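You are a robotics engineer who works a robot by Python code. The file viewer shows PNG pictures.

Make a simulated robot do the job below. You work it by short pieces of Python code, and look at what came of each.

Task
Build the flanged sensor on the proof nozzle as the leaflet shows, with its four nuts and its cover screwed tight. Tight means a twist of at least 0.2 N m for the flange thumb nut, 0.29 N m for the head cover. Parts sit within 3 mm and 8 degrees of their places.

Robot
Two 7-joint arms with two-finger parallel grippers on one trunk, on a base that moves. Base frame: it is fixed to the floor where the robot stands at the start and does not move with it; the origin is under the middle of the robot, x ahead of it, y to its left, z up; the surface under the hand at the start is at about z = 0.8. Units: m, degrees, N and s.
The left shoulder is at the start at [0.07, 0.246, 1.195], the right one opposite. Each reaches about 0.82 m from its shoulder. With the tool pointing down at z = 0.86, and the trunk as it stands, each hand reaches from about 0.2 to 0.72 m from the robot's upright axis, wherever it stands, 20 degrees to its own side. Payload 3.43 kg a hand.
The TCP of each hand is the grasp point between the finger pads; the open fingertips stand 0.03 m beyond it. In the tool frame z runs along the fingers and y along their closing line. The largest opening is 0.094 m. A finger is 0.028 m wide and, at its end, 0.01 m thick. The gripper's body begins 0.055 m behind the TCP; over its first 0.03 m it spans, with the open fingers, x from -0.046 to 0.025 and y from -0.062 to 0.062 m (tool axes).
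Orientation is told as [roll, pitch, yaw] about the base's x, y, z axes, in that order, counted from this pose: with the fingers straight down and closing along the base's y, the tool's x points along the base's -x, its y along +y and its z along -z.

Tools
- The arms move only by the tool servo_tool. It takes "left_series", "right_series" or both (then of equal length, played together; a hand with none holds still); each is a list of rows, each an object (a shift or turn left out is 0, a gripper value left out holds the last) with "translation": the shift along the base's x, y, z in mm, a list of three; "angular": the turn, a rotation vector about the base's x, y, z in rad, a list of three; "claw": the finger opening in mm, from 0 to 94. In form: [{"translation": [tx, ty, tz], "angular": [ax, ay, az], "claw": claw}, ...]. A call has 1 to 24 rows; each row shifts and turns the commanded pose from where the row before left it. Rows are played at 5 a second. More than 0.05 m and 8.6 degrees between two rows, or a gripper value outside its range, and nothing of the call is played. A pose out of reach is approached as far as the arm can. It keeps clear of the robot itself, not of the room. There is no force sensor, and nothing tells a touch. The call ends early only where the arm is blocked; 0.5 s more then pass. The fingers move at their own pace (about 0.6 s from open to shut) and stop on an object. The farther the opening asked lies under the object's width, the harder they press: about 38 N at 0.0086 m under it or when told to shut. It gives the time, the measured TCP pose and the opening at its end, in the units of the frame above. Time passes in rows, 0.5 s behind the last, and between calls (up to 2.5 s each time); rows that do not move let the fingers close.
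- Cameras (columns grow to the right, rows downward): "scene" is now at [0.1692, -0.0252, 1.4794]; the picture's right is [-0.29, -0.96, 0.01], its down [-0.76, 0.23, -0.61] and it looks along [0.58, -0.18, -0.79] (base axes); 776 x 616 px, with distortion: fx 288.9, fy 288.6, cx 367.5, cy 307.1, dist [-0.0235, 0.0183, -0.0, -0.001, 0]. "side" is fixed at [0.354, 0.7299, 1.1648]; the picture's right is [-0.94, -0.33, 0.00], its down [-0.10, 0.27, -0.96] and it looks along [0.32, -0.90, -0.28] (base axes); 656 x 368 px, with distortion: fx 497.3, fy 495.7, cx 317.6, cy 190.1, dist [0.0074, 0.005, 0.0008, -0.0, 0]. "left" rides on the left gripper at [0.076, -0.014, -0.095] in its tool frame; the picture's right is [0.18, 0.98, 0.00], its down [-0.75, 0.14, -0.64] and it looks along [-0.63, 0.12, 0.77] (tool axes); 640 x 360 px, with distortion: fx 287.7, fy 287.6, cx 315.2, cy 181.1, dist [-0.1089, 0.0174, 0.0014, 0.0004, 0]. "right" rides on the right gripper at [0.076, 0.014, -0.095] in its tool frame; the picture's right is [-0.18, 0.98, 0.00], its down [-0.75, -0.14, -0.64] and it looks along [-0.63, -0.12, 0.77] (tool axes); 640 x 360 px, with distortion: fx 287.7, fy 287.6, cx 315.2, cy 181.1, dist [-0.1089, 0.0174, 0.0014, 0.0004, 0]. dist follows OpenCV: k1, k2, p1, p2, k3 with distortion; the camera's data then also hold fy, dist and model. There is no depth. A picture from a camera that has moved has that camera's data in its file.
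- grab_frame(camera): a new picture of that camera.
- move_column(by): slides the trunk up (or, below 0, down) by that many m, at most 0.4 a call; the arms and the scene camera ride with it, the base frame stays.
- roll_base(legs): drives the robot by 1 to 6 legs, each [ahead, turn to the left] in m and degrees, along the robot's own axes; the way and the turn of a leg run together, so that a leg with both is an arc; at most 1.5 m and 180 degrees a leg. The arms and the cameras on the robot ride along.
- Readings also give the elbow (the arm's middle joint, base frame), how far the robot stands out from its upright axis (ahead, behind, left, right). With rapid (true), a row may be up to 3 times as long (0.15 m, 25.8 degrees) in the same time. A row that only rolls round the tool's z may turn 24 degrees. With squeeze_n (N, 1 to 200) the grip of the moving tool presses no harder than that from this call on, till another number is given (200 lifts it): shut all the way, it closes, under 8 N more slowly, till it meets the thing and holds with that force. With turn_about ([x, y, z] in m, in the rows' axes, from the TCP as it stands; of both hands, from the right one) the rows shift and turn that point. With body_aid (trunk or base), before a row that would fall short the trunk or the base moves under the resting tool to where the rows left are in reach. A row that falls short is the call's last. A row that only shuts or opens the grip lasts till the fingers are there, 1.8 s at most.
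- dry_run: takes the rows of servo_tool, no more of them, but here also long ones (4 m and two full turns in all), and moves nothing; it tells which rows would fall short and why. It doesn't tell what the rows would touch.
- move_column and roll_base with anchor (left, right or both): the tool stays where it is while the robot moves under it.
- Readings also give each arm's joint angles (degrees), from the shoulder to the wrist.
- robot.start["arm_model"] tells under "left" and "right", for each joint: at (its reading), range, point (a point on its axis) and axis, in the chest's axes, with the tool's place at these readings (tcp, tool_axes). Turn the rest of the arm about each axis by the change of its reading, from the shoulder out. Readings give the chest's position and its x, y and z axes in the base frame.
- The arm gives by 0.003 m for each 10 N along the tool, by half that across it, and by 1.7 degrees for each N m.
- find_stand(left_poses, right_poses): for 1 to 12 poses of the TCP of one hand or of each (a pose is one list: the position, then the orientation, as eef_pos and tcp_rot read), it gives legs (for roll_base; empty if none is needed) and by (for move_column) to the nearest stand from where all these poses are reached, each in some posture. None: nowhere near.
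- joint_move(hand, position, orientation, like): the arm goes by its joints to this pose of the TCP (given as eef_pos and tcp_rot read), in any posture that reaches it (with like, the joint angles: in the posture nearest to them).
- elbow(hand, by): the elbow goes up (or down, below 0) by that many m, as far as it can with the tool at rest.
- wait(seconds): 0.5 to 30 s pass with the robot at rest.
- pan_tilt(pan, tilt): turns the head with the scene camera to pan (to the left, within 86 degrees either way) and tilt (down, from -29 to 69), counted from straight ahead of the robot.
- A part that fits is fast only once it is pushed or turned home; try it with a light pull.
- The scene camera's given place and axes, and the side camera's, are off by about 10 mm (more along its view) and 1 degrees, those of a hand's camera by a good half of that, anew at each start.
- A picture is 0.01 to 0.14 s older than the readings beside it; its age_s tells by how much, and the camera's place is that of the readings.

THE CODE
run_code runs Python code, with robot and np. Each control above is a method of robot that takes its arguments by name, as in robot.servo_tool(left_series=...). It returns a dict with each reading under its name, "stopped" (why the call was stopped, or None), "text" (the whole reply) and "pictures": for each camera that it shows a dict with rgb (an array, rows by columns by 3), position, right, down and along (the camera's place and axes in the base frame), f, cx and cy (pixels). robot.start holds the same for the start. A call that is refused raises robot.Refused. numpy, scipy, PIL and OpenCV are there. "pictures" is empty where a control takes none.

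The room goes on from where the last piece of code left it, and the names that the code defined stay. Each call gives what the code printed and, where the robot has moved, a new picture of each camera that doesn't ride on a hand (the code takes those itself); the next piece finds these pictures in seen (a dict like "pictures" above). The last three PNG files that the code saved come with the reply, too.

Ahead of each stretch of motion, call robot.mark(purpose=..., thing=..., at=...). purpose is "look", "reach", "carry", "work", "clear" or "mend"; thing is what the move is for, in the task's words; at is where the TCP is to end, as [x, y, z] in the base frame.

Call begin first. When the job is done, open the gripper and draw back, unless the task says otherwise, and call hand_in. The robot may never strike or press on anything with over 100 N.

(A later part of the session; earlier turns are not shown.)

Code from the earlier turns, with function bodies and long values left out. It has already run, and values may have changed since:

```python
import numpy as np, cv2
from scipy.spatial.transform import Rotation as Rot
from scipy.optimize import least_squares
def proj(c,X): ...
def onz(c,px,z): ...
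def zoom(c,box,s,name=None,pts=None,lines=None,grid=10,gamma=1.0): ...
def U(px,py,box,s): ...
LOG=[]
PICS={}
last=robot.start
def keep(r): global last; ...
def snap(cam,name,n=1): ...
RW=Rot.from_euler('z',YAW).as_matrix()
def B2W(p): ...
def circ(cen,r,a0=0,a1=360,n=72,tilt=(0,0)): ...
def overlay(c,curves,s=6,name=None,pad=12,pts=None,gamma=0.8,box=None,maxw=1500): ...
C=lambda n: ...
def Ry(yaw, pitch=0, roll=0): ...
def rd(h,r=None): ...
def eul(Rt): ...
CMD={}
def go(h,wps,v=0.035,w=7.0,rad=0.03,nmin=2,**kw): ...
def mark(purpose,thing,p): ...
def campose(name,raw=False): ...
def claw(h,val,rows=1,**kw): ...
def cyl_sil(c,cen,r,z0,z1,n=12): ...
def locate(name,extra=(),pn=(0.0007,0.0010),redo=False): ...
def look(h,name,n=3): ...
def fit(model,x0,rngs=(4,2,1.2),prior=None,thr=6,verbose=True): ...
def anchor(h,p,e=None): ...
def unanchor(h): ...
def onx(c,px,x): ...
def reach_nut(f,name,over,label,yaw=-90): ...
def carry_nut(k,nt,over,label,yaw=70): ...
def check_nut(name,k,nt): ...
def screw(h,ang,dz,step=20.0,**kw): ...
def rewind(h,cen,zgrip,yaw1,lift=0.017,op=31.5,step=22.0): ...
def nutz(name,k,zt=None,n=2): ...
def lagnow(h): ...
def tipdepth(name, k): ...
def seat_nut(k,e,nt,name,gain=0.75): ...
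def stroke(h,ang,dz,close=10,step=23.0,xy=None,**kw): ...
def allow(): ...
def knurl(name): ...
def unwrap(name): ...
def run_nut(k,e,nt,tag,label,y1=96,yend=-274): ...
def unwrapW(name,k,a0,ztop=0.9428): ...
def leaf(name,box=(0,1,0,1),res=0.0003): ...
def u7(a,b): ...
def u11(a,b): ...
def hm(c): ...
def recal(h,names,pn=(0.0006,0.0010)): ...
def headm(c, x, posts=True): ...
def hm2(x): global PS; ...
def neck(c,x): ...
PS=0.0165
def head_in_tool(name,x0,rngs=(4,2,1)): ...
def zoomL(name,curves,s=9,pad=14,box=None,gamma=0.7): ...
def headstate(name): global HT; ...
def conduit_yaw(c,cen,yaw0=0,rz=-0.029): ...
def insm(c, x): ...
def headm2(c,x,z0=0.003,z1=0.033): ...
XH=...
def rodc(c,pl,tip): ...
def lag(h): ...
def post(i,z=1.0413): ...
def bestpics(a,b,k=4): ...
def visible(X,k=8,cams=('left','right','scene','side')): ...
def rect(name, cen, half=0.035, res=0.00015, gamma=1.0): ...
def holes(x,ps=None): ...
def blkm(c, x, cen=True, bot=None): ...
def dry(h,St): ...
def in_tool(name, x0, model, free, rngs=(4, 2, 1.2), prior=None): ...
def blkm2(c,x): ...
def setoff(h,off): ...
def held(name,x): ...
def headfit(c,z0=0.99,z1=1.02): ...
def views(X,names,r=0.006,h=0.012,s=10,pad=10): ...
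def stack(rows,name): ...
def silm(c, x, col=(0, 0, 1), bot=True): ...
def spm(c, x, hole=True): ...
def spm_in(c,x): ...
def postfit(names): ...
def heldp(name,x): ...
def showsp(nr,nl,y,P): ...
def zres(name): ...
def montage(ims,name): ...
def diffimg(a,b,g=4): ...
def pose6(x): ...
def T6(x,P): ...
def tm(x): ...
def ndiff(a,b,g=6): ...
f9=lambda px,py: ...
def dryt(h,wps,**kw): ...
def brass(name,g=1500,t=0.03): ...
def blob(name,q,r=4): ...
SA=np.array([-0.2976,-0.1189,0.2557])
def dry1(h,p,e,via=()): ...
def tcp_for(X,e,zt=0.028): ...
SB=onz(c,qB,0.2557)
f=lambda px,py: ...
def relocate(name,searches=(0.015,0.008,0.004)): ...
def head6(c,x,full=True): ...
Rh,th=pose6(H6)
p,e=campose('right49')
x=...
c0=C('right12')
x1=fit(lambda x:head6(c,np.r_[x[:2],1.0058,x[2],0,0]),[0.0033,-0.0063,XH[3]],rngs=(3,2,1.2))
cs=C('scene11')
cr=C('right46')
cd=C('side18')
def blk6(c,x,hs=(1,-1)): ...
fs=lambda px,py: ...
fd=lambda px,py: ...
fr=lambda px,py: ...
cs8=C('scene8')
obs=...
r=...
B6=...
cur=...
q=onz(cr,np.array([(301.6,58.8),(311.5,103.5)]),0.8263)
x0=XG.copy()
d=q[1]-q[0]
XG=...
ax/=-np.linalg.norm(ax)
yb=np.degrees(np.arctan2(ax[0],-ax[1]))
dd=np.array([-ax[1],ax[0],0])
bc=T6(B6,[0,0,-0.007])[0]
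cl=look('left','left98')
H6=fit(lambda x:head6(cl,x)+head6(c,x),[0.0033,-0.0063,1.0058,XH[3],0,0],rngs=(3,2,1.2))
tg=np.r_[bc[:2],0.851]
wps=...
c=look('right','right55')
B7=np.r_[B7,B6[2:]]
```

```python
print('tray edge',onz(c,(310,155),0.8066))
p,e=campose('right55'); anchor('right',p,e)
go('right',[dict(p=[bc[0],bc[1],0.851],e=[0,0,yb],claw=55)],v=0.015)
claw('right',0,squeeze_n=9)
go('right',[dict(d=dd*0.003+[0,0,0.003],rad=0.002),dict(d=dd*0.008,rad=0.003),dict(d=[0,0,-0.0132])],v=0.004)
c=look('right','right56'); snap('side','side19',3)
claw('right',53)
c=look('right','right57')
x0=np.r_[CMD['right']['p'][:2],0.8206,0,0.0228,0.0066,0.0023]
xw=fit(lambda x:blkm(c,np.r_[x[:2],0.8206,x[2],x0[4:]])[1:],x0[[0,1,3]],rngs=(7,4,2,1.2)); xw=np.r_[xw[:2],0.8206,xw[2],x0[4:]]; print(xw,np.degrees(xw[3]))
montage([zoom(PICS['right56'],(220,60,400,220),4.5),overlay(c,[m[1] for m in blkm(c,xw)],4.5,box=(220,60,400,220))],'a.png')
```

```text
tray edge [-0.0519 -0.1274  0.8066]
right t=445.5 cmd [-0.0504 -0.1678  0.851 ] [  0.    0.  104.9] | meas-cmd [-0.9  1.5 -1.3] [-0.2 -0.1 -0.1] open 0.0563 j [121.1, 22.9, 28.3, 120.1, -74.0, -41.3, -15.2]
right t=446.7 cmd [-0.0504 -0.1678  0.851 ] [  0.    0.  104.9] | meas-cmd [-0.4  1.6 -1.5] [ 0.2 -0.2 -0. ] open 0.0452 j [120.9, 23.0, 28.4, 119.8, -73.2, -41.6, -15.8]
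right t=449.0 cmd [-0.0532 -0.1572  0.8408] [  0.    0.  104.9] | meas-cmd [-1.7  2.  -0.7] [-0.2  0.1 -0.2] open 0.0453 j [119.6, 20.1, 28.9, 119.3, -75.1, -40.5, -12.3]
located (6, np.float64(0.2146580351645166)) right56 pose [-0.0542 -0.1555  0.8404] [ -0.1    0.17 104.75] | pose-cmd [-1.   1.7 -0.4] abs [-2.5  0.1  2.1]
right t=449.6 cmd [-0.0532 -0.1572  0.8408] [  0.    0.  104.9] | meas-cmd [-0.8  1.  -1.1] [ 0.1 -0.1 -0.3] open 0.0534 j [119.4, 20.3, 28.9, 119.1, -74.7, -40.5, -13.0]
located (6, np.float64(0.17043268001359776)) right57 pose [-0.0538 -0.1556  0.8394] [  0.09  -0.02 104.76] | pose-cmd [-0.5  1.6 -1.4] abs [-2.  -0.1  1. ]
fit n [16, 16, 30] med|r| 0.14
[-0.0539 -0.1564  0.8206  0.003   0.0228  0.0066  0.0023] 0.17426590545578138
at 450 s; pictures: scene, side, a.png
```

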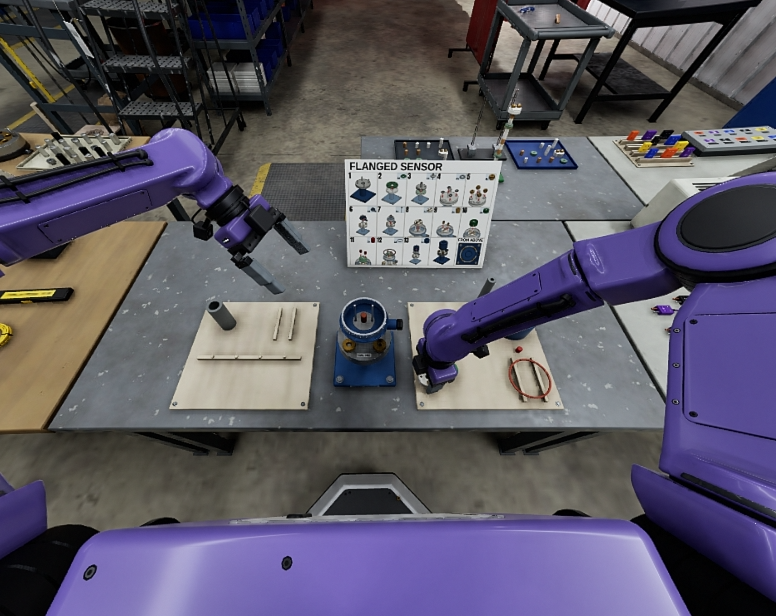

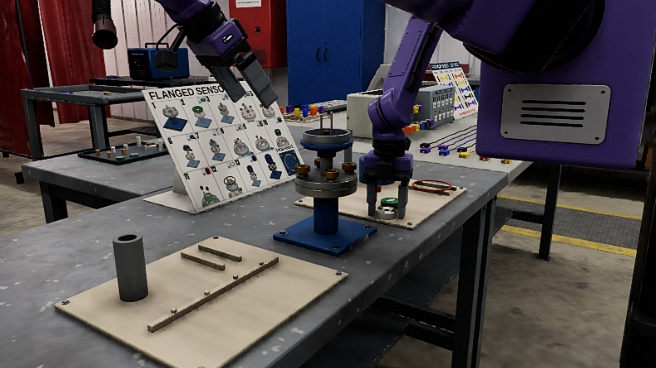

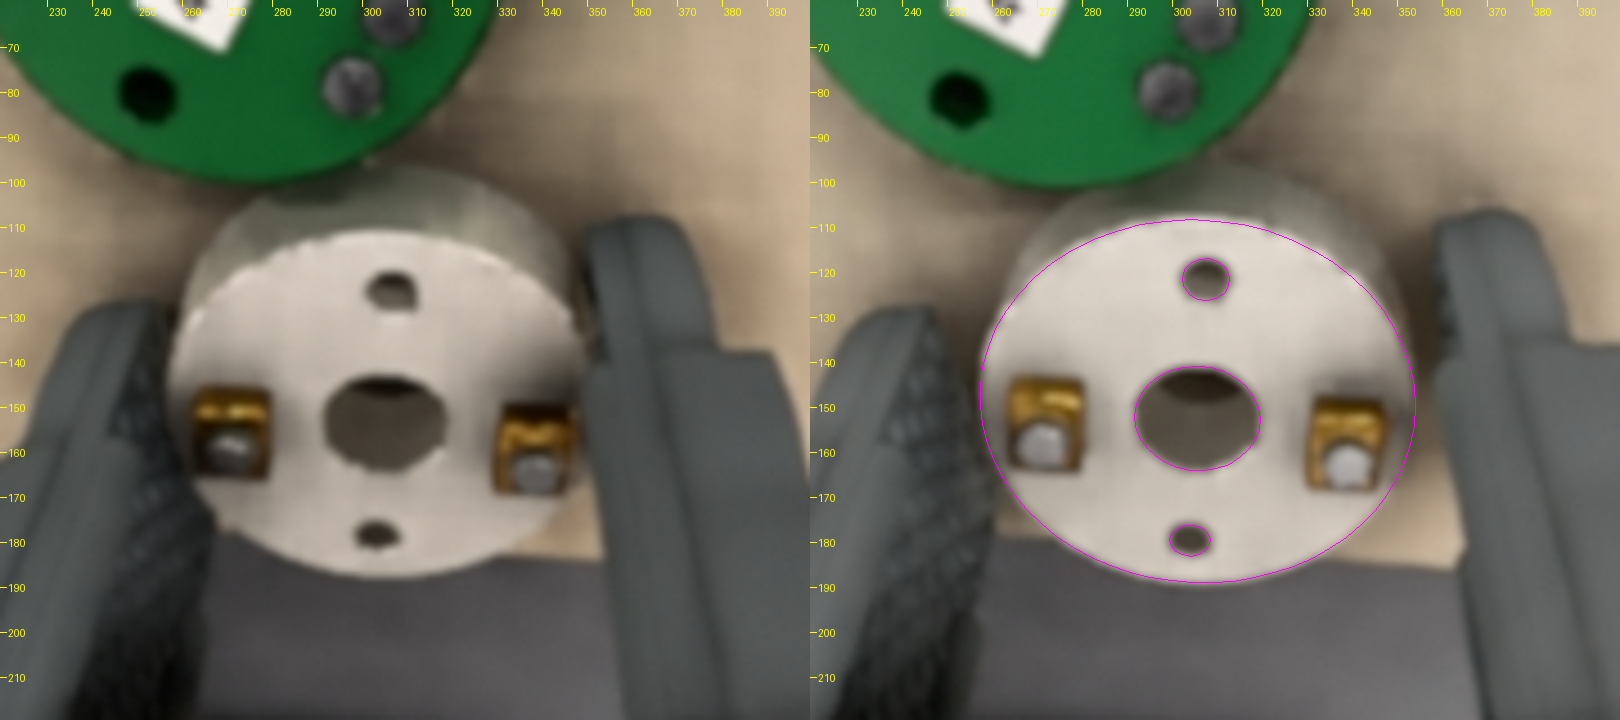

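```python
claw('right',0,squeeze_n=22)
c=look('right','right58'); p,e=campose('right58')
xb,cw=in_tool('right58',[0,-0.0008,0.8206-p[2],np.radians(-14.6),0.0228,0.0066,0.0023],lambda c,x:blkm(c,x)[1:],[0,1,3],rngs=(3,2,1.2)); print(xb,np.degrees(xb[3]))
xb2,cw=in_tool('right58',xb,lambda c,x:blkm(c,x)[1:],[0,1,2,3],rngs=(2,1.2)); print(xb2,np.degrees(xb2[3]))
XH=np.array([0.0035,-0.0062,1.0060,np.radians(-1.9)]); P0=np.array([0.0043,0.0105]); P1=np.array([0.0033,-0.0225]); PM=(P0+P1)/2
yt=90-1.9-np.degrees(xb[3]); Rr=Ry(yt)@Ry(90).T
OFFH=np.array([-0.003,-0.001,0.0016]); setoff('right',OFFH); p0=CMD['right']['p'].copy()
tg=np.r_[PM-(Rr@xb[:3])[:2],1.0413+0.005+0.014-xb[2]]; print(tg,yt)
mark('carry','terminal block',[tg[0],tg[1],1.020])
go('right',[dict(p=p0+[0,-0.004,0.06],rad=0.02,v=0.03),dict(p=[p0[0],p0[1]-0.004,1.10],rad=0.06),dict(p=[tg[0],tg[1],1.104],yaw=yt,rad=0.015),dict(p=tg,v=0.012)],v=0.04)
c=look('right','right59'); cl=look('left','left99')
xb3,cw=in_tool('right59',xb,lambda c,x:blkm(c,x)[1:],[0,1,3],rngs=(2,1.2)); print('in tool',xb3,np.degrees(xb3[3]))
def postcheck(nr,nl,y,zr=(0.995,1.025)):
    c=C(nr); cl=C(nl); print('part',y[:3],np.degrees(y[3]).round(2),'rim',headfit(c))
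    xp=fit(lambda x:[(c,k,{}) for k in cyl_sil(c,[x[0],P1[1]],x[1],*zr)],[P1[0],0.002],rngs=(2,1),verbose=False); print('post1 u',xp,'hole1',holes(y)[1])
    xq=fit(lambda x:[(cl,k,{}) for k in cyl_sil(cl,[x[0],P0[1]],x[1],1.022,1.036)],[P0[0],0.002],rngs=(2,1),verbose=False); print('post0 u',xq,'hole0',holes(y)[0])
    i1=overlay(c,[circ(XH[:3],0.0439)]+[m[1] for m in blkm(c,y,y[5]>0)]+cyl_sil(c,P1,0.002,0.99,1.04),6)
    i2=zoomL(nl,[circ(XH[:3],0.0439),circ(y[:3],y[4]),circ(holes(y)[0],0.0023),circ(np.r_[P0,1.0413],0.002)],s=8)
    montage([i1,i2],'a.png')
y=held('right59',xb3); postcheck('right59','left99',y)
```

```text
right t=450.8 cmd [-0.0532 -0.1572  0.8408] [  0.    0.  104.9] | meas-cmd [-1.1  0.4 -1.1] [ 0.  -0.1  0.4] open 0.0448 j [119.4, 20.4, 28.8, 119.2, -75.2, -40.3, -13.1]
located (6, np.float64(0.1400351291164816)) right58 pose [-0.0535 -0.1561  0.8388] [ -0.     0.01 105.22] | pose-cmd [-0.3  1.1 -2. ] abs [-1.8 -0.5  0.4]
fit n [16, 16, 30] med|r| 0.19
[-0.0001 -0.0008 -0.0182 -0.2573  0.0228  0.0066  0.0023] -14.740632731206409
fit n [16, 16, 30] med|r| 0.20
[-0.0001 -0.0005 -0.0186 -0.2592  0.0228  0.0066  0.0023] -14.849759679113143
[ 0.0037 -0.0052  1.0785] 102.8406327312064
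right t=454.3 cmd [ 0.0037 -0.0052  1.0785] [  0.    0.  102.8] | meas-cmd [-0.1 -0.6 -1.9] [-0.1  0.2 -0.1] open 0.0448 j [138.9, 7.2, 51.5, 98.5, -20.5, -74.3, -20.0]
located (26, np.float64(0.20433391410708163)) right59 pose [ 0.0041 -0.0062  1.0774] [ -0.04   0.1  102.82] | pose-cmd [ 0.4 -0.9 -1.1] abs [-2.6 -1.9  0.5]
located (24, np.float64(0.18652818221918743)) left99 pose [0.0675 0.1411 1.0989] [  -0.36  -35.21 -109.2 ] | pose-cmd [ 0.5  1.5 -1.1] abs [-1.1  1.9 -0.9]
fit n [16, 16, 30] med|r| 0.29
in tool [-0.0002 -0.0009 -0.0182 -0.2497  0.0228  0.0066  0.0023] -14.308320946768301
part [ 0.0041 -0.0071  1.0592] -1.49 rim [ 0.0034 -0.0064]
post1 u [0.0028 0.0018] hole1 [ 0.0037 -0.0236  1.0592]
post0 u [0.0042 0.0021] hole0 [0.0046 0.0094 1.0592]
at 454 s; pictures: scene, side, a.png
```

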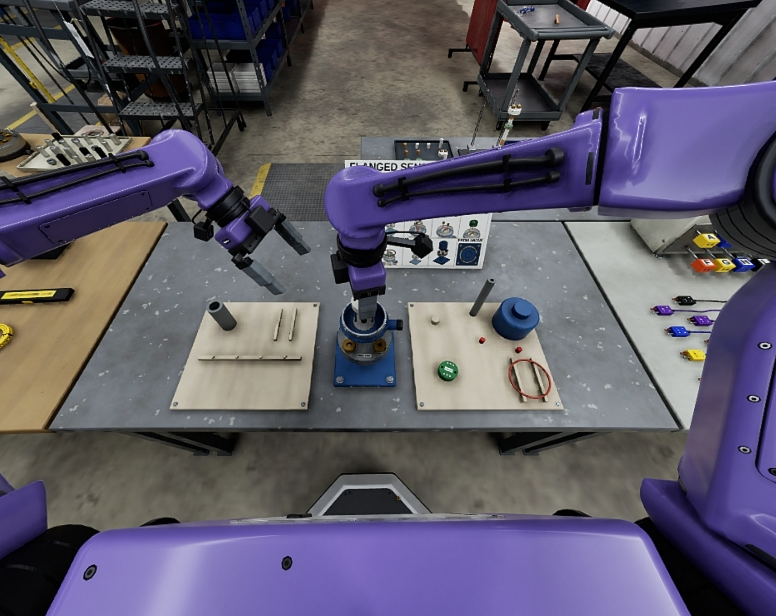

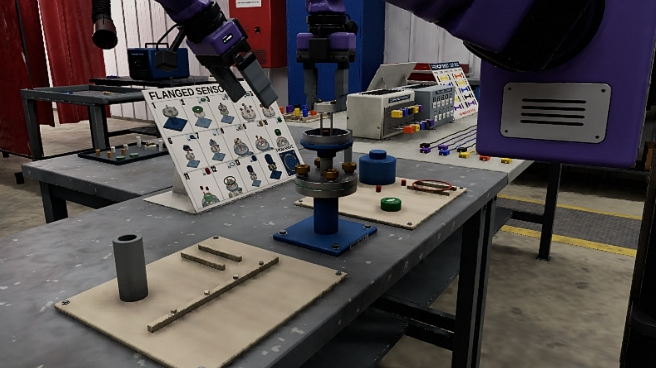

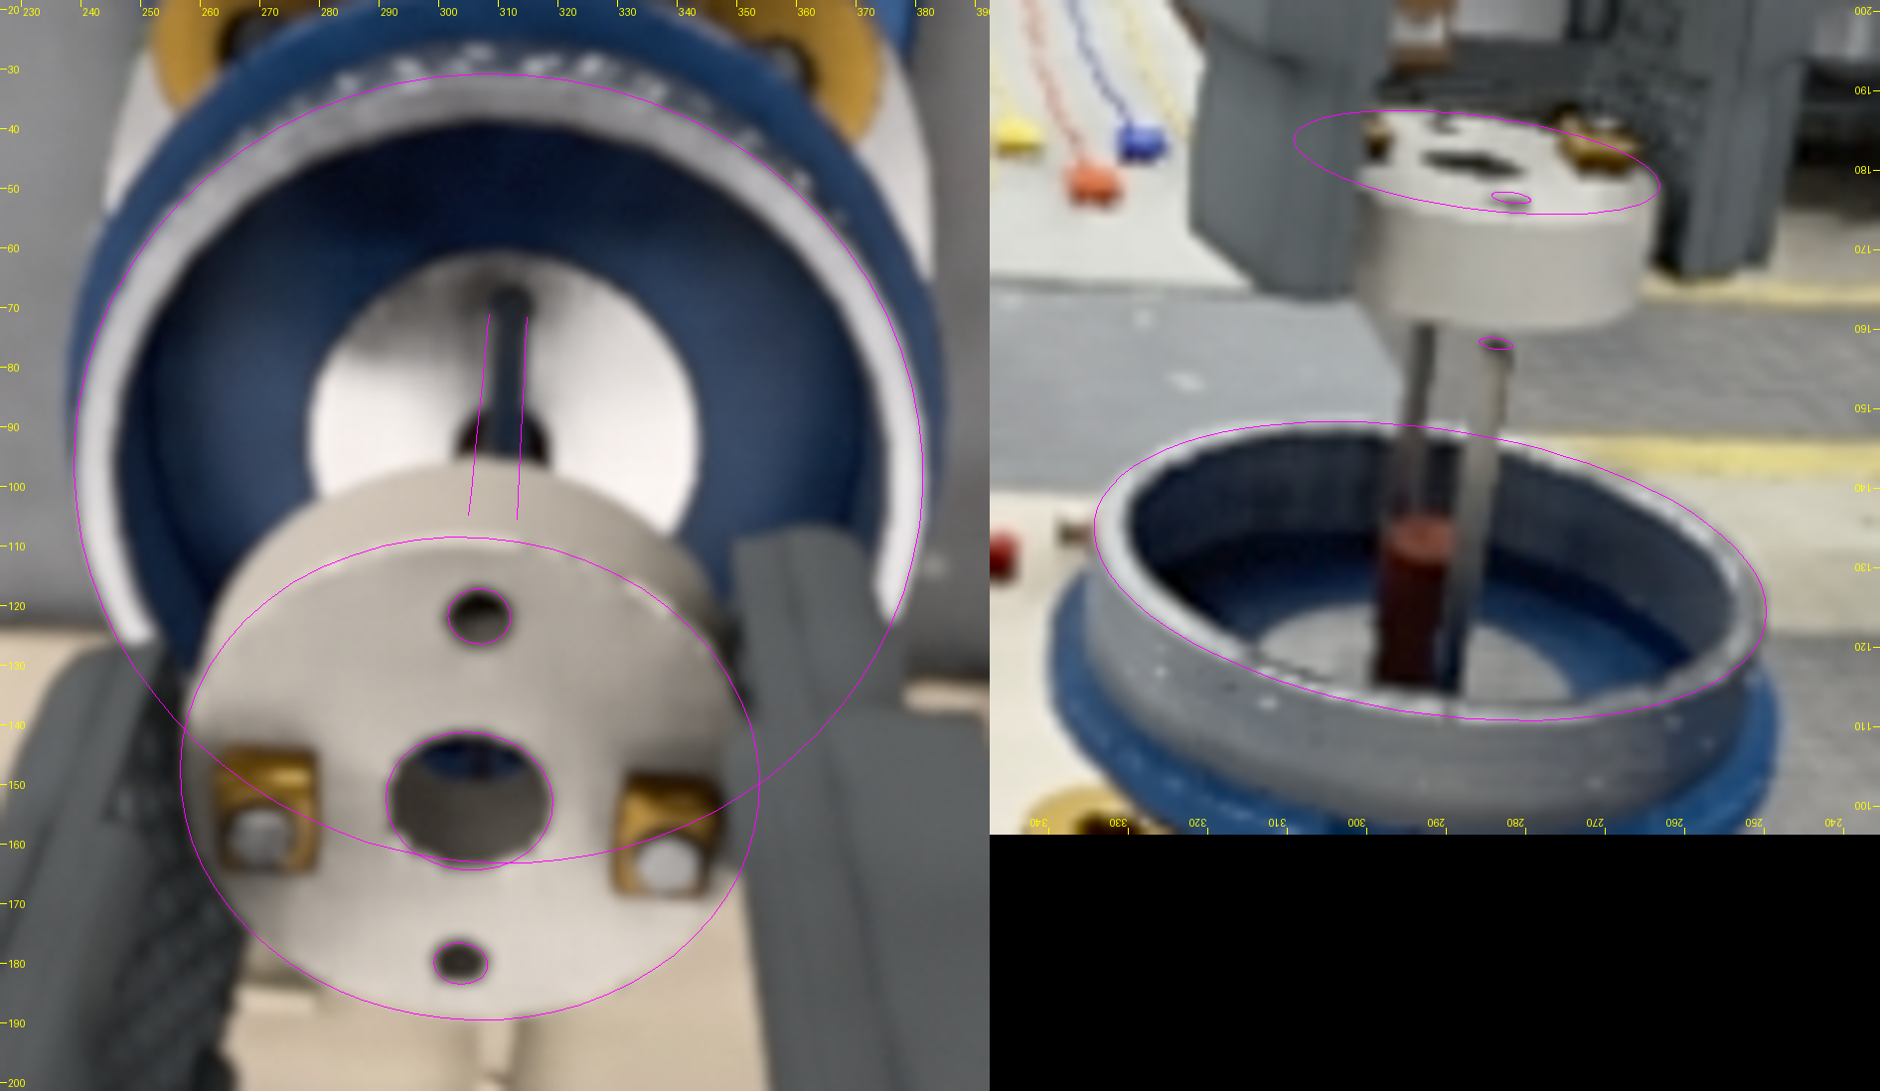

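```python
xb=np.array([-0.0001,-0.0006,-0.0185,np.radians(-14.5),0.0228,0.0066,0.0023])
go('right',[dict(d=[-0.0006,0.0006,-0.002],yaw=yt-0.5,rad=0.0005),dict(d=[0,0,-0.011])],v=0.003)
c=look('right','right60'); cl=look('left','left100')
xb3,cw=in_tool('right60',xb,lambda c,x:blkm(c,x)[1:],[0,1,3],rngs=(2,1.2)); print('in tool',xb3,np.degrees(xb3[3]))
y=held('right60',xb3); postcheck('right60','left100',y,zr=(0.992,1.012))
```

```text
right t=456.0 cmd [ 0.0031 -0.0046  1.0655] [  0.    0.  102.3] | meas-cmd [ 1.9 -0.1 -0.7] [ 0.   0.2 -0.1] open 0.0448 j [137.2, 7.0, 51.5, 98.7, -22.6, -73.1, -18.9]
located (25, np.float64(0.14686412573377963)) right60 pose [ 0.0029 -0.0051  1.0653] [ -0.04   0.21 102.28] | pose-cmd [-0.2 -0.5 -0.2] abs [-3.2 -1.5  1.4]
located (23, np.float64(0.14942559394023272)) left100 pose [0.0675 0.141  1.0989] [  -0.36  -35.2  -109.23] | pose-cmd [ 0.5  1.3 -1.1] abs [-1.1  1.7 -0.9]
fit n [16, 16, 30] med|r| 0.20
in tool [-0.0001 -0.0007 -0.0185 -0.2529  0.0228  0.0066  0.0023] -14.488748066221486
part [ 0.003  -0.0059  1.0468] -2.21 rim [ 0.0028 -0.0061]
post1 u [0.0972 0.097 ] hole1 [ 0.0023 -0.0224  1.0468]
post0 u [0.0042 0.0021] hole0 [0.0036 0.0106 1.0468]
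at 456 s; pictures: scene, side, a.png
```

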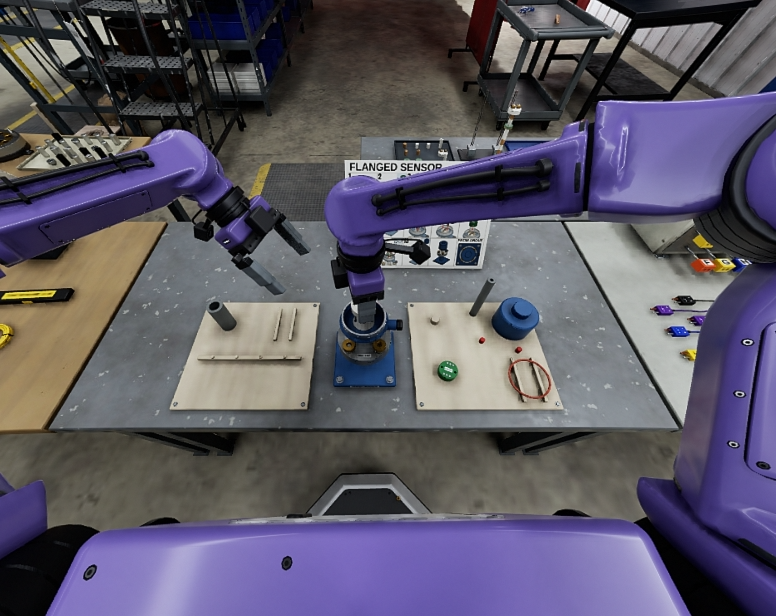

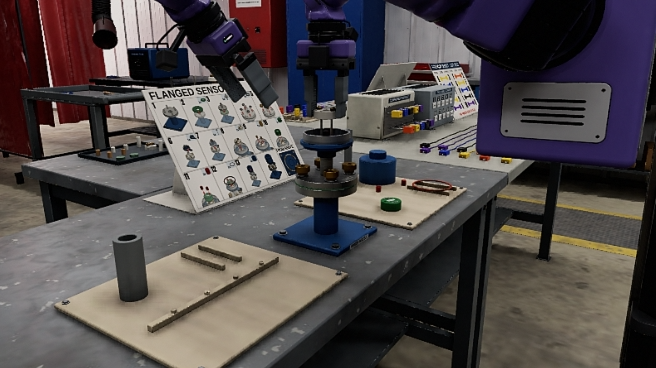

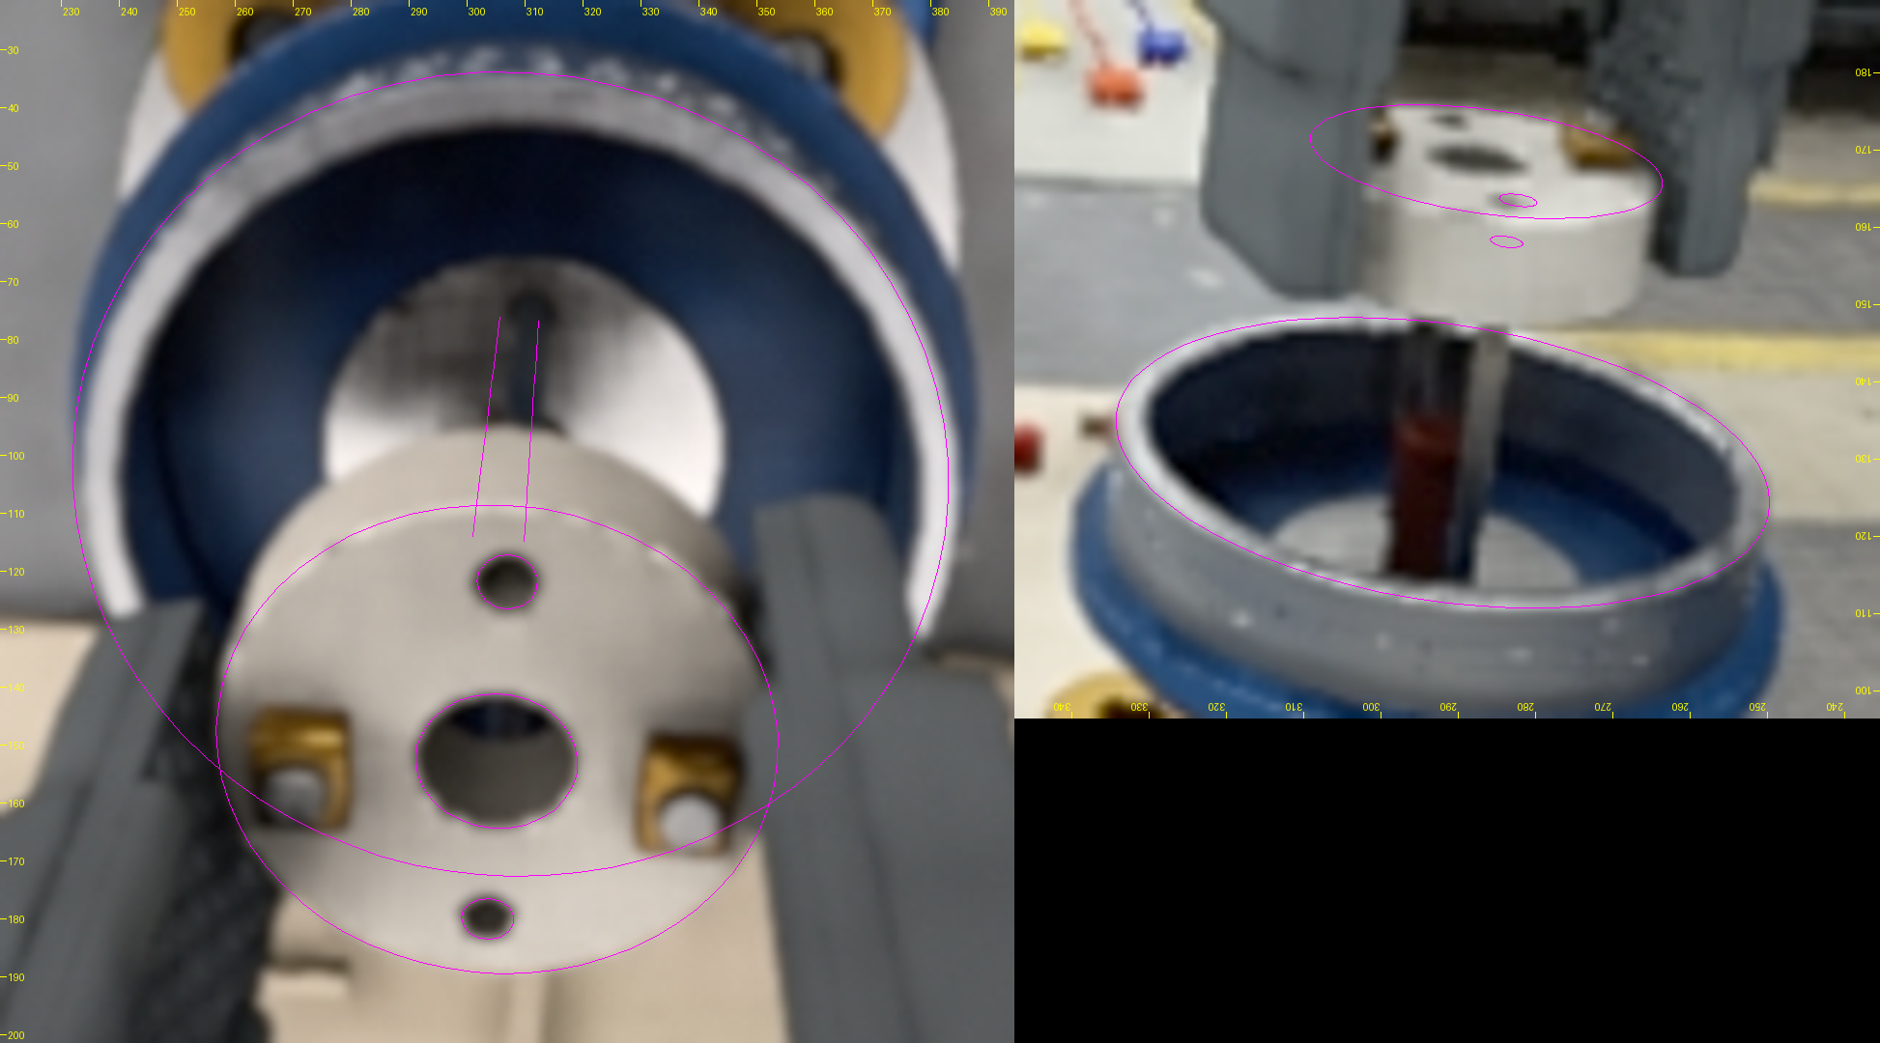

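```python
go('right',[dict(p=[0.0035,-0.0046,1.044],rad=0.002),dict(p=[0.0036,-0.0046,1.035],v=0.006,rad=0.002),dict(p=[0.0037,-0.0046,1.023],v=0.008,rad=0.002),dict(p=[0.0037,-0.0046,1.018],v=0.004)],v=0.012)
c=look('right','right61'); y=held('right61',xb); print('block',y[:3],np.degrees(y[3]))
assert y[2]<1.0025
mark('clear','terminal block',[0.0037,-0.0046,1.09])
claw('right',49.5)
assert last['right_opening']>0.0485
go('right',[dict(p=[0.0037,-0.0046,1.09])],v=0.025)
c=look('right','right62'); cl=look('left','left101')
yb_=fit(lambda x:blkm(c,np.r_[x,0.0228,0.0066,0.0023])[:1]+blkm(cl,np.r_[x,0.0228,0.0066,0.0023])[:1],np.r_[XH[:2],1.0005,XH[3]],rngs=(2,1.2),prior=[1,1,1,0.001]); print(yb_)
yb_=np.r_[yb_,0.0228,0.0066,0.0023]
montage([overlay(c,[circ(XH[:3],0.0439)]+[m[1] for m in blkm(c,yb_)],6),zoomL('left101',[circ(XH[:3],0.0439),circ(yb_[:3],0.0228),circ(np.r_[P0,1.0413],0.002),circ(np.r_[P1,1.0413],0.002)],s=8)],'a.png')
```

```text
right t=458.1 cmd [ 0.0037 -0.0046  1.018 ] [  0.    0.  102.3] | meas-cmd [0.1 1.1 1.5] [0.  0.2 0.1] open 0.0448 j [133.3, 4.5, 48.6, 99.3, -27.4, -66.3, -19.7]
located (24, np.float64(0.14925647795518682)) right61 pose [ 0.0031 -0.0051  1.0194] [  0.08   0.24 102.35] | pose-cmd [-0.6 -0.5  1.4] abs [-3.6 -1.5  3. ]
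block [ 0.0032 -0.0058  1.0009] -2.1477650441483442
right t=459.0 cmd [ 0.0037 -0.0046  1.018 ] [  0.    0.  102.3] | meas-cmd [1.1 0.5 0.1] [-0.2  0.4  0.1] open 0.0497 j [133.5, 4.4, 48.5, 99.6, -27.9, -65.8, -19.5]
right t=460.7 cmd [ 0.0037 -0.0046  1.09  ] [  0.    0.  102.3] | meas-cmd [ 1.4  0.8 -1.4] [-0.3  0.4  0.1] open 0.0497 j [139.2, 7.5, 52.7, 97.5, -19.8, -76.6, -18.6]
located (26, np.float64(0.17937112201650784)) right62 pose [ 0.0047 -0.004   1.0878] [ -0.32   0.29 102.43] | pose-cmd [ 1.   0.6 -2.2] abs [-2.  -0.4 -0.6]
located (24, np.float64(0.1469318708759574)) left101 pose [0.0674 0.141  1.0989] [  -0.34  -35.21 -109.23] | pose-cmd [ 0.4  1.4 -1.1] abs [-1.2  1.8 -0.9]
fit n [59, 56] med|r| 0.35
[ 0.0034 -0.0061  1.0006 -0.0332]
at 461 s; pictures: scene, side, a.png
```

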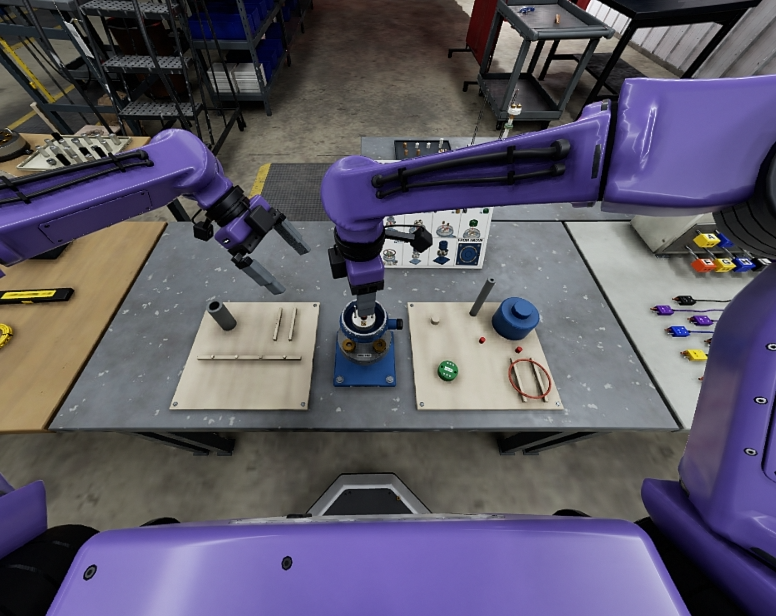

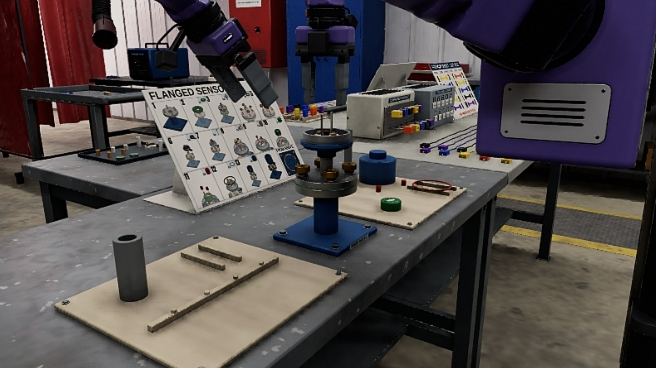

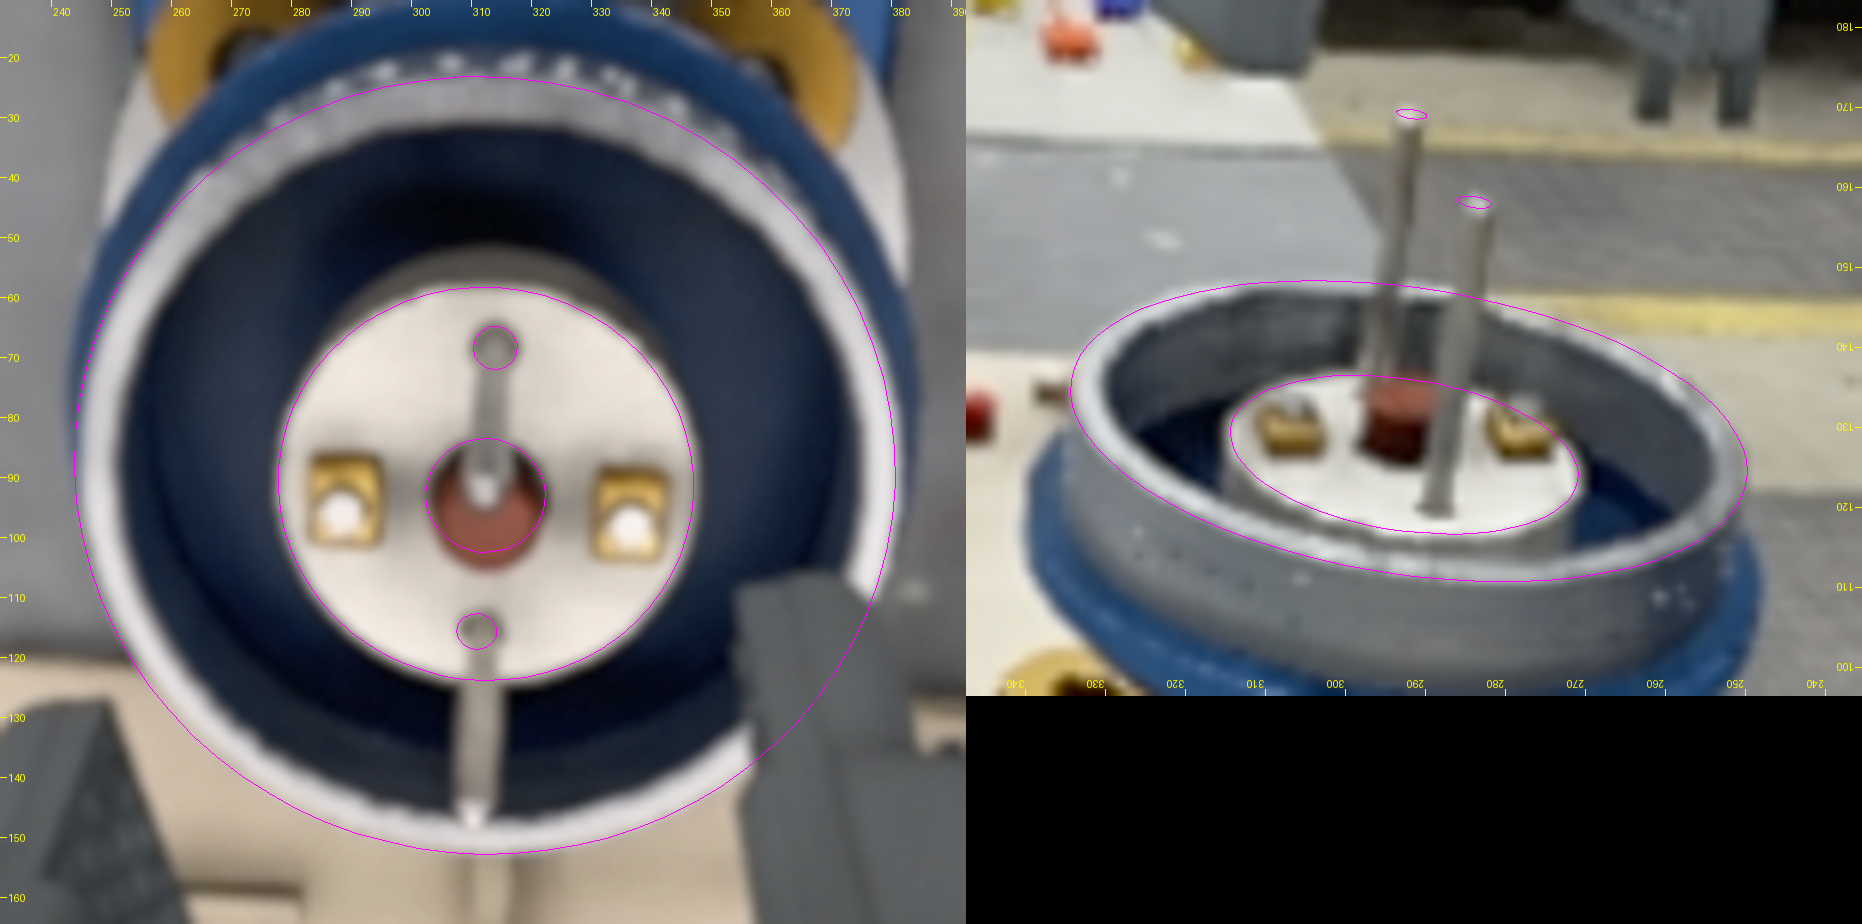

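```python
AM=robot.start['arm_model']
def chestW(r=None,dz=0):
    r=last if r is None else r
    return RW.T@np.array(r['chest axes']).T, B2W(r['chest position'])+[0,0,dz]
def fk(h,q,dz=0,r=None):
    m=AM[h]; R=np.eye(3); t=np.zeros(3); pts=[]
    for i in range(7):
        p=np.array(m['point'][i]); a=np.array(m['axis'][i]); a/=np.linalg.norm(a); pts.append(R@p+t)
        Ri=Rot.from_rotvec(a*np.radians(q[i]-m['at'][i])).as_matrix(); t=t+R@(p-Ri@p); R=R@Ri
    pts.append(R@np.array(m['tcp'])+t); Rt=R@np.array(m['tool_axes']).T
    Rc,tc=chestW(r,dz); return np.array(pts)@Rc.T+tc,Rc@Rt
pts,Rt=fk('right',last['right_joint angles']); print(pts.round(3),eul(Rt),rd('right'),B2W(last['right_elbow']))
def ik(h,p,e,q0,dz=0,elb=None,wq=0.0004):
    lo,hi=np.array(AM[h]['range']).T; Rd=Ry(e[2],e[1],e[0])
    def res(q):
        pts,Rt=fk(h,q,dz); o=[(pts[-1]-p)*10,Rot.from_matrix(Rt@Rd.T).as_rotvec()*2,(q-q0)*wq]
        if elb is not None: o.append((pts[3]-elb)*0.3)
        return np.concatenate(o)
    r=least_squares(res,np.clip(q0,lo+2,hi-2),bounds=(lo+1,hi-1)); pts,Rt=fk(h,r.x,dz)
    return r.x,pts,np.linalg.norm(pts[-1]-p),np.degrees(np.linalg.norm(Rot.from_matrix(Rt@Rd.T).as_rotvec()))
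for nm,S,yaws in [('A',SA,(0,45,90)),('B',SB,(90,))]:
  for yaw in yaws:
    for el in [(-0.45,-0.40,0.72),(-0.55,-0.3,0.75),(-0.3,-0.36,0.72)]:
        q,pts,ep,er=ik('right',S+[0,0,0.029],(0,0,yaw),np.array([10,20,-40,55,0,-30,0.]),-0.2,np.array(el),wq=0.0001); print(nm,yaw,q.round(0),'elbow',pts[3].round(2),round(ep,4),round(er,1))
print('left up',dry1('left',CMD['left']['p']+[0,0,0.2],CMD['left']['e'],[(CMD['left']['p']+[0,0,0.1],CMD['left']['e'])]))
print('right up',dry1('right',np.array([0.004,0.013,1.105+0.2]),(0,0,88),[(np.array([0.004,0.0,1.2]),(0,0,95))]))
```

```text
[[-0.397 -0.186  1.194]
 [-0.397 -0.255  1.194]
 [-0.341 -0.267  1.259]
 [-0.194 -0.269  1.402]
 [-0.126 -0.185  1.379]
 [-0.027 -0.003  1.285]
 [-0.025 -0.003  1.23 ]
 [-0.021 -0.003  1.095]] [ -1.7272   0.5535 102.3199] (array([ 0.0051, -0.0038,  1.0886]), array([ -0.3,   0.4, 102.4])) [-0.1965 -0.2702  1.401 ]
A 0 [  -5.   20.  115.   70.  -10.   58. -132.] elbow [-0.41 -0.33  0.71] 0.0001 0.0
A 0 [ -21.    6.  146.   70.  -24.   58. -156.] elbow [-0.48 -0.27  0.71] 0.0001 0.0
A 0 [  22.   22.   73.   70.    7.   52. -102.] elbow [-0.3  -0.34  0.73] 0.0 0.0
A 45 [   1.   22.  106.   70.   -7.   58. -171.] elbow [-0.38 -0.34  0.72] 0.0001 0.0
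A 45 [   1.   22.  106.   70.   -7.   58. -171.] elbow [-0.39 -0.34  0.72] 0.0001 0.1
A 45 [  22.   21.   72.   70.    7.   52. -147.] elbow [-0.3  -0.33  0.73] 0.0 0.0
A 90 [  -5.   20.  115.   70. -159.  -58.  -11.] elbow [-0.41 -0.33  0.71] 0.0001 0.0
A 90 [ -10.   17.  125.   70. -163.  -59.  -18.] elbow [-0.43 -0.32  0.71] 0.0001 0.1
A 90 [  21.   22.   73.   70. -146.  -52.   15.] elbow [-0.3  -0.34  0.73] 0.0 0.0
B 90 [  14.    5.   23.   66. -163.  -60.   82.] elbow [-0.35 -0.27  0.71] 0.0001 0.1
B 90 [  14.    5.   23.   66. -163.  -60.   82.] elbow [-0.35 -0.27  0.71] 0.0002 0.1
B 90 [  14.    5.   23.   66. -163.  -60.   82.] elbow [-0.35 -0.27  0.71] 0.0001 0.0
left up every row is in reach
right up every row is in reach
at 461 s; pictures: scene, side
```

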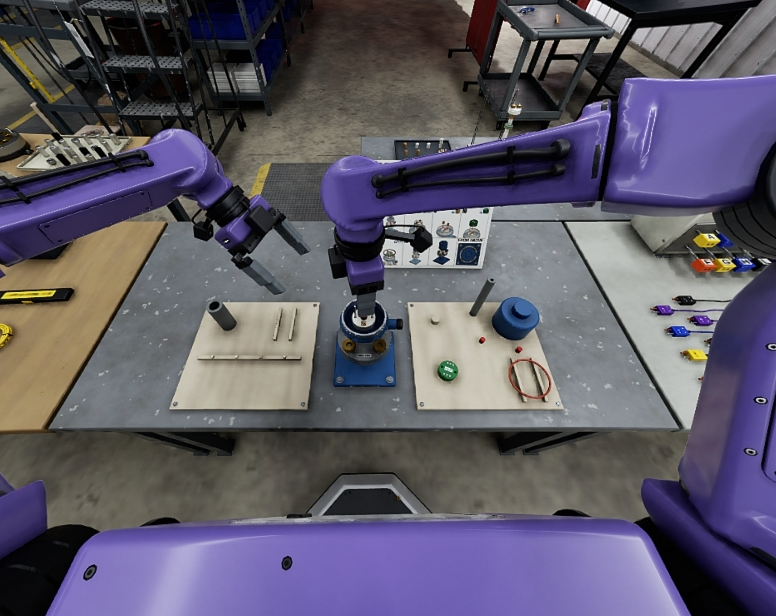

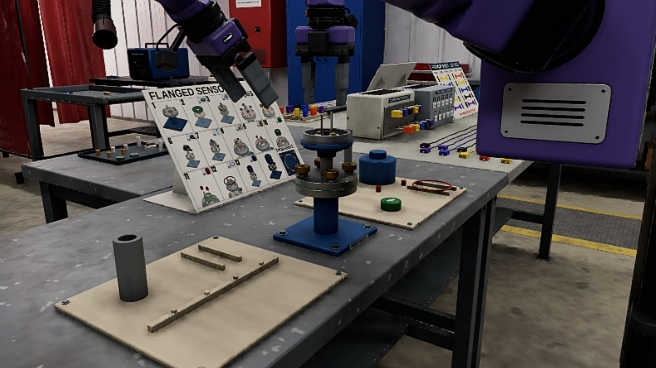

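```python
for l in LOG[-60::4]+[robot.start]:
    pts,Rt=fk('right',l['right_joint angles'],r=l); p,e=rd('right',l)
    print(l['time'],((pts[-1]-p)*1e3).round(0),((eul(Rt)-e+180)%360-180).round(1),((pts[3]-B2W(l['right_elbow']))*1e3).round(0),l['right_joint angles'])
```

```text
344.1 [-26.   2.  10.] [-1.4  0.   0.1] [-1.  2.  1.] [126.0, 37.5, 34.6, 84.3, -35.0, -76.1, -43.5]
353.3 [-27.  -1.   7.] [-1.5 -0.  -0.1] [ 1.  0. -0.] [148.9, 5.6, 50.2, 94.0, -6.1, -83.1, -9.5]
359.6 [-26.  -1.   6.] [-1.5  0.   0. ] [-2. -2. -2.] [138.1, 0.6, 43.7, 100.2, -21.3, -61.0, -12.2]
366.6 [-21.   0.   7.] [-1.1  0.7 -0. ] [ 0. -1.  1.] [126.9, 46.0, 15.3, 126.1, -85.0, -44.5, -43.9]
374.8 [-27.  -0.   8.] [-1.5 -0.1  0.1] [-4. -0.  1.] [139.0, -0.4, 42.9, 99.5, -18.7, -61.3, -13.5]
382.0 [-21.   0.   8.] [-0.1 -1.3 -0.2] [ 5.  0. -2.] [128.0, 32.0, -6.2, 98.3, -23.0, -30.7, 6.5]
390.2 [-26.  -0.   7.] [-1.4 -0.   0.1] [ 1. -2.  1.] [139.2, -2.6, 44.8, 96.4, -16.1, -64.0, -11.9]
396.5 [-23.   1.   6.] [-1.5 -0.1 -0. ] [ 1. -2. -1.] [127.9, 38.2, 9.3, 111.5, -61.5, -36.3, -37.4]
404.8 [-26.   1.   8.] [-1.5 -0.  -0.1] [-2. -2. -2.] [142.1, 2.1, 41.5, 102.3, -17.4, -61.5, -15.5]
413.3 [-23.   0.   5.] [-1.2 -0.6  0.1] [1. 1. 2.] [144.1, 13.7, 15.3, 125.0, -37.7, -32.9, -8.6]
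424.8 [-22.  -1.   1.] [-1.3  0.2 -0. ] [ 0. -2.  0.] [172.0, 42.2, -66.0, 116.5, -15.1, -25.8, -140.4]
434.4 [-25.  -1.   8.] [-0.2 -1.4 -0.1] [ 0.  2. -0.] [148.6, -12.0, 33.2, 99.6, 2.9, -55.6, 58.2]
439.9 [-28.   0.   8.] [ 0.1 -1.4 -0. ] [-1.  0.  1.] [154.3, -7.7, 36.1, 97.8, 5.9, -66.5, 61.8]
449.0 [-20.   0.   6.] [-1.3  0.5  0. ] [-2.  1.  2.] [119.6, 20.1, 28.9, 119.3, -75.1, -40.5, -12.3]
456.0 [-27.   0.   7.] [-1.4  0.2  0.1] [2. 2. 0.] [137.2, 7.0, 51.5, 98.7, -22.6, -73.1, -18.9]
0.0 [-27.  -6.   5.] [ 0.  -1.5 -0. ] [1. 1. 2.] [156.5, 10.6, -63.8, 90.2, 43.2, -83.5, -45.5]
at 461 s; pictures: none, as the robot has not moved
```

```python
def armclear(pts,Rt):
    # least distance of the arm's capsules from the table slab (u>-0.165, 0.72<z<0.80)
    cam=pts[7]+Rt@[0.08,0.014,-0.095]; tip=pts[7]+Rt@[0,0,0.03]
    segs=[(pts[1],pts[3],0.075),(pts[3],pts[5],0.06),(pts[5],pts[7]-Rt[:,2]*0.05,0.065),(pts[7],tip,0.03),(cam,cam,0.03)]; best=9
    for a,b,r in segs:
        P=a+(b-a)*np.linspace(0,1,10)[:,None]; du=np.maximum(-0.165-0.025-P[:,0],0); dz=np.maximum(np.maximum(P[:,2]-0.81,0.70-P[:,2]),0)
        best=min(best,(np.hypot(du,dz)-r).min())
    return best
print(dryt('right',[dict(p=[-0.03,-0.25,1.12],yaw=75,rad=0.1),dict(p=[-0.2,-0.66,1.14],yaw=30,rad=0.1),dict(p=[-0.42,-0.76,1.05],yaw=0)],v=0.045))
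for yaw in (0,45,90):
  for sg in (1,-1):
    for el in [(-0.42,-0.45,0.76),(-0.55,-0.36,0.76)]:
        q,pts,ep,er=ik('right',np.array([-0.56,-0.30,0.40]),(0,0,yaw),np.array([0,40,80,80,0 if sg>0 else -150,50*sg,-100 if sg>0 else 20.]),-0.2,np.array(el),wq=0.0001); print(yaw,sg,q.round(0),'elbow',pts[3].round(2),round(ep,4),round(er,1))
```

```text
every row is in reach
0 1 [  9.  56.  52. 102. -45.  62. -66.] elbow [-0.39 -0.48  0.81] 0.0001 0.0
0 1 [ -65.   48.  145.  102.  -38.   38. -110.] elbow [-0.57 -0.46  0.88] 0.0001 0.0
0 -1 [ -60.   52.  146.  103. -163.  -39.   63.] elbow [-0.55 -0.47  0.88] 0.0137 12.6
0 -1 [ -59.   52.  146.  103. -163.  -39.   63.] elbow [-0.55 -0.47  0.88] 0.0137 12.6
45 1 [   9.   56.   51.  102.  -45.   62. -111.] elbow [-0.39 -0.48  0.81] 0.0001 0.0
45 1 [ -64.   48.  144.  102.  -39.   38. -154.] elbow [-0.57 -0.46  0.88] 0.0001 0.0
45 -1 [ -60.   52.  146.  103. -163.  -39.   18.] elbow [-0.55 -0.47  0.88] 0.0137 12.6
45 -1 [ -59.   52.  146.  103. -163.  -39.   18.] elbow [-0.55 -0.47  0.88] 0.0137 12.6
90 1 [  10.   56.   51.  102.  -45.   62. -156.] elbow [-0.38 -0.48  0.81] 0.0001 0.0
90 1 [ -23.   62.   91.  102.  -46.   53. -171.] elbow [-0.46 -0.5   0.84] 0.0002 0.0
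90 -1 [  34.    5.   -4.  102. -163.  -81.  116.] elbow [-0.26 -0.28  0.74] 0.0002 0.2
90 -1 [  34.    5.   -4.  102. -163.  -81.  116.] elbow [-0.26 -0.28  0.74] 0.0002 0.1
at 461 s; pictures: scene, side
```

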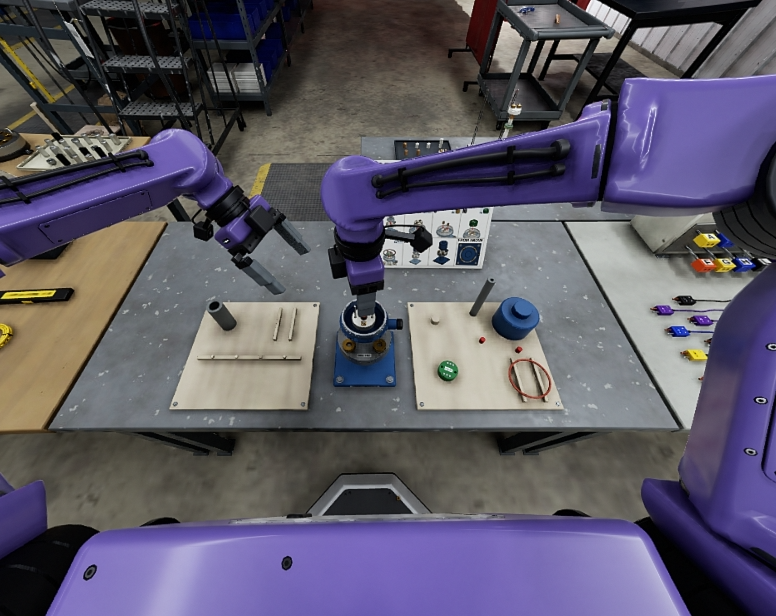

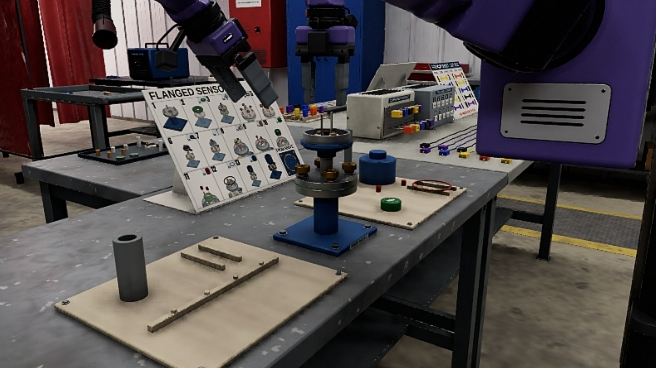

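```python
unanchor('right')
mark('mend','spacer',[-0.42,-0.76,0.85])
go('right',[dict(p=[-0.02,-0.25,1.12],yaw=75,claw=35,rad=0.1),dict(p=[-0.2,-0.66,1.14],yaw=30,claw=26,rad=0.12),dict(p=[-0.42,-0.76,1.05],yaw=0)],v=0.046,w=8)
print('elbow',B2W(last['right_elbow']))
pb={h:rd(h)[0] for h in CMD}
r=keep(robot.move_column(by=-0.2,anchor='left')); print(r['stopped']); print(r['text'])
for h in CMD: print(h,(rd(h)[0]-pb[h]).round(4))
```

```text
right t=466.5 cmd [-0.42 -0.76  1.05] [0. 0. 0.] | meas-cmd [ 3.   0.2 -0.4] [-0.3  0.2 -0.2] open 0.0265 j [111.7, 138.1, 99.1, 83.2, -53.7, -141.9, -4.0]
elbow [-0.5802 -0.4712  1.1275]
None
time: 470.1
left_eef_pos: [0.7343, -0.0051, 1.1]
left_tcp_rot: [-0.4, -35.0, -123.2]
left_opening: 0.0925
left_joint angles: [133.6, 36.6, 67.2, 70.9, 13.9, -117.5, -32.3]
left_elbow: [0.5264, 0.3029, 1.1607]
right_eef_pos: [0.048, -0.7621, 0.8481]
right_tcp_rot: [-0.3, 0.2, -14.2]
right_opening: 0.0265
right_joint angles: [111.9, 137.7, 98.6, 83.3, -54.0, -141.5, -3.7]
right_elbow: [-0.0411, -0.4449, 0.9273]
trunk travel left (down, up): [-0.575, 0.265]
robot x, y, heading: [0.1792, -0.0204, -13.6]
stands out: [0.631, 0.271, 0.473, 0.798]
chest position: [0.2035, -0.0271, 1.0007]
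chest axes: [[0.9705, -0.24, -0.0251], [0.2401, 0.9708, 0.0002], [0.0243, -0.0062, 0.9997]]
head pan, tilt: [-0.1, 54.9]
left [-0.0005  0.0008  0.0011]
right [ 0.0009  0.0002 -0.2015]
at 470 s; pictures: scene, side
```

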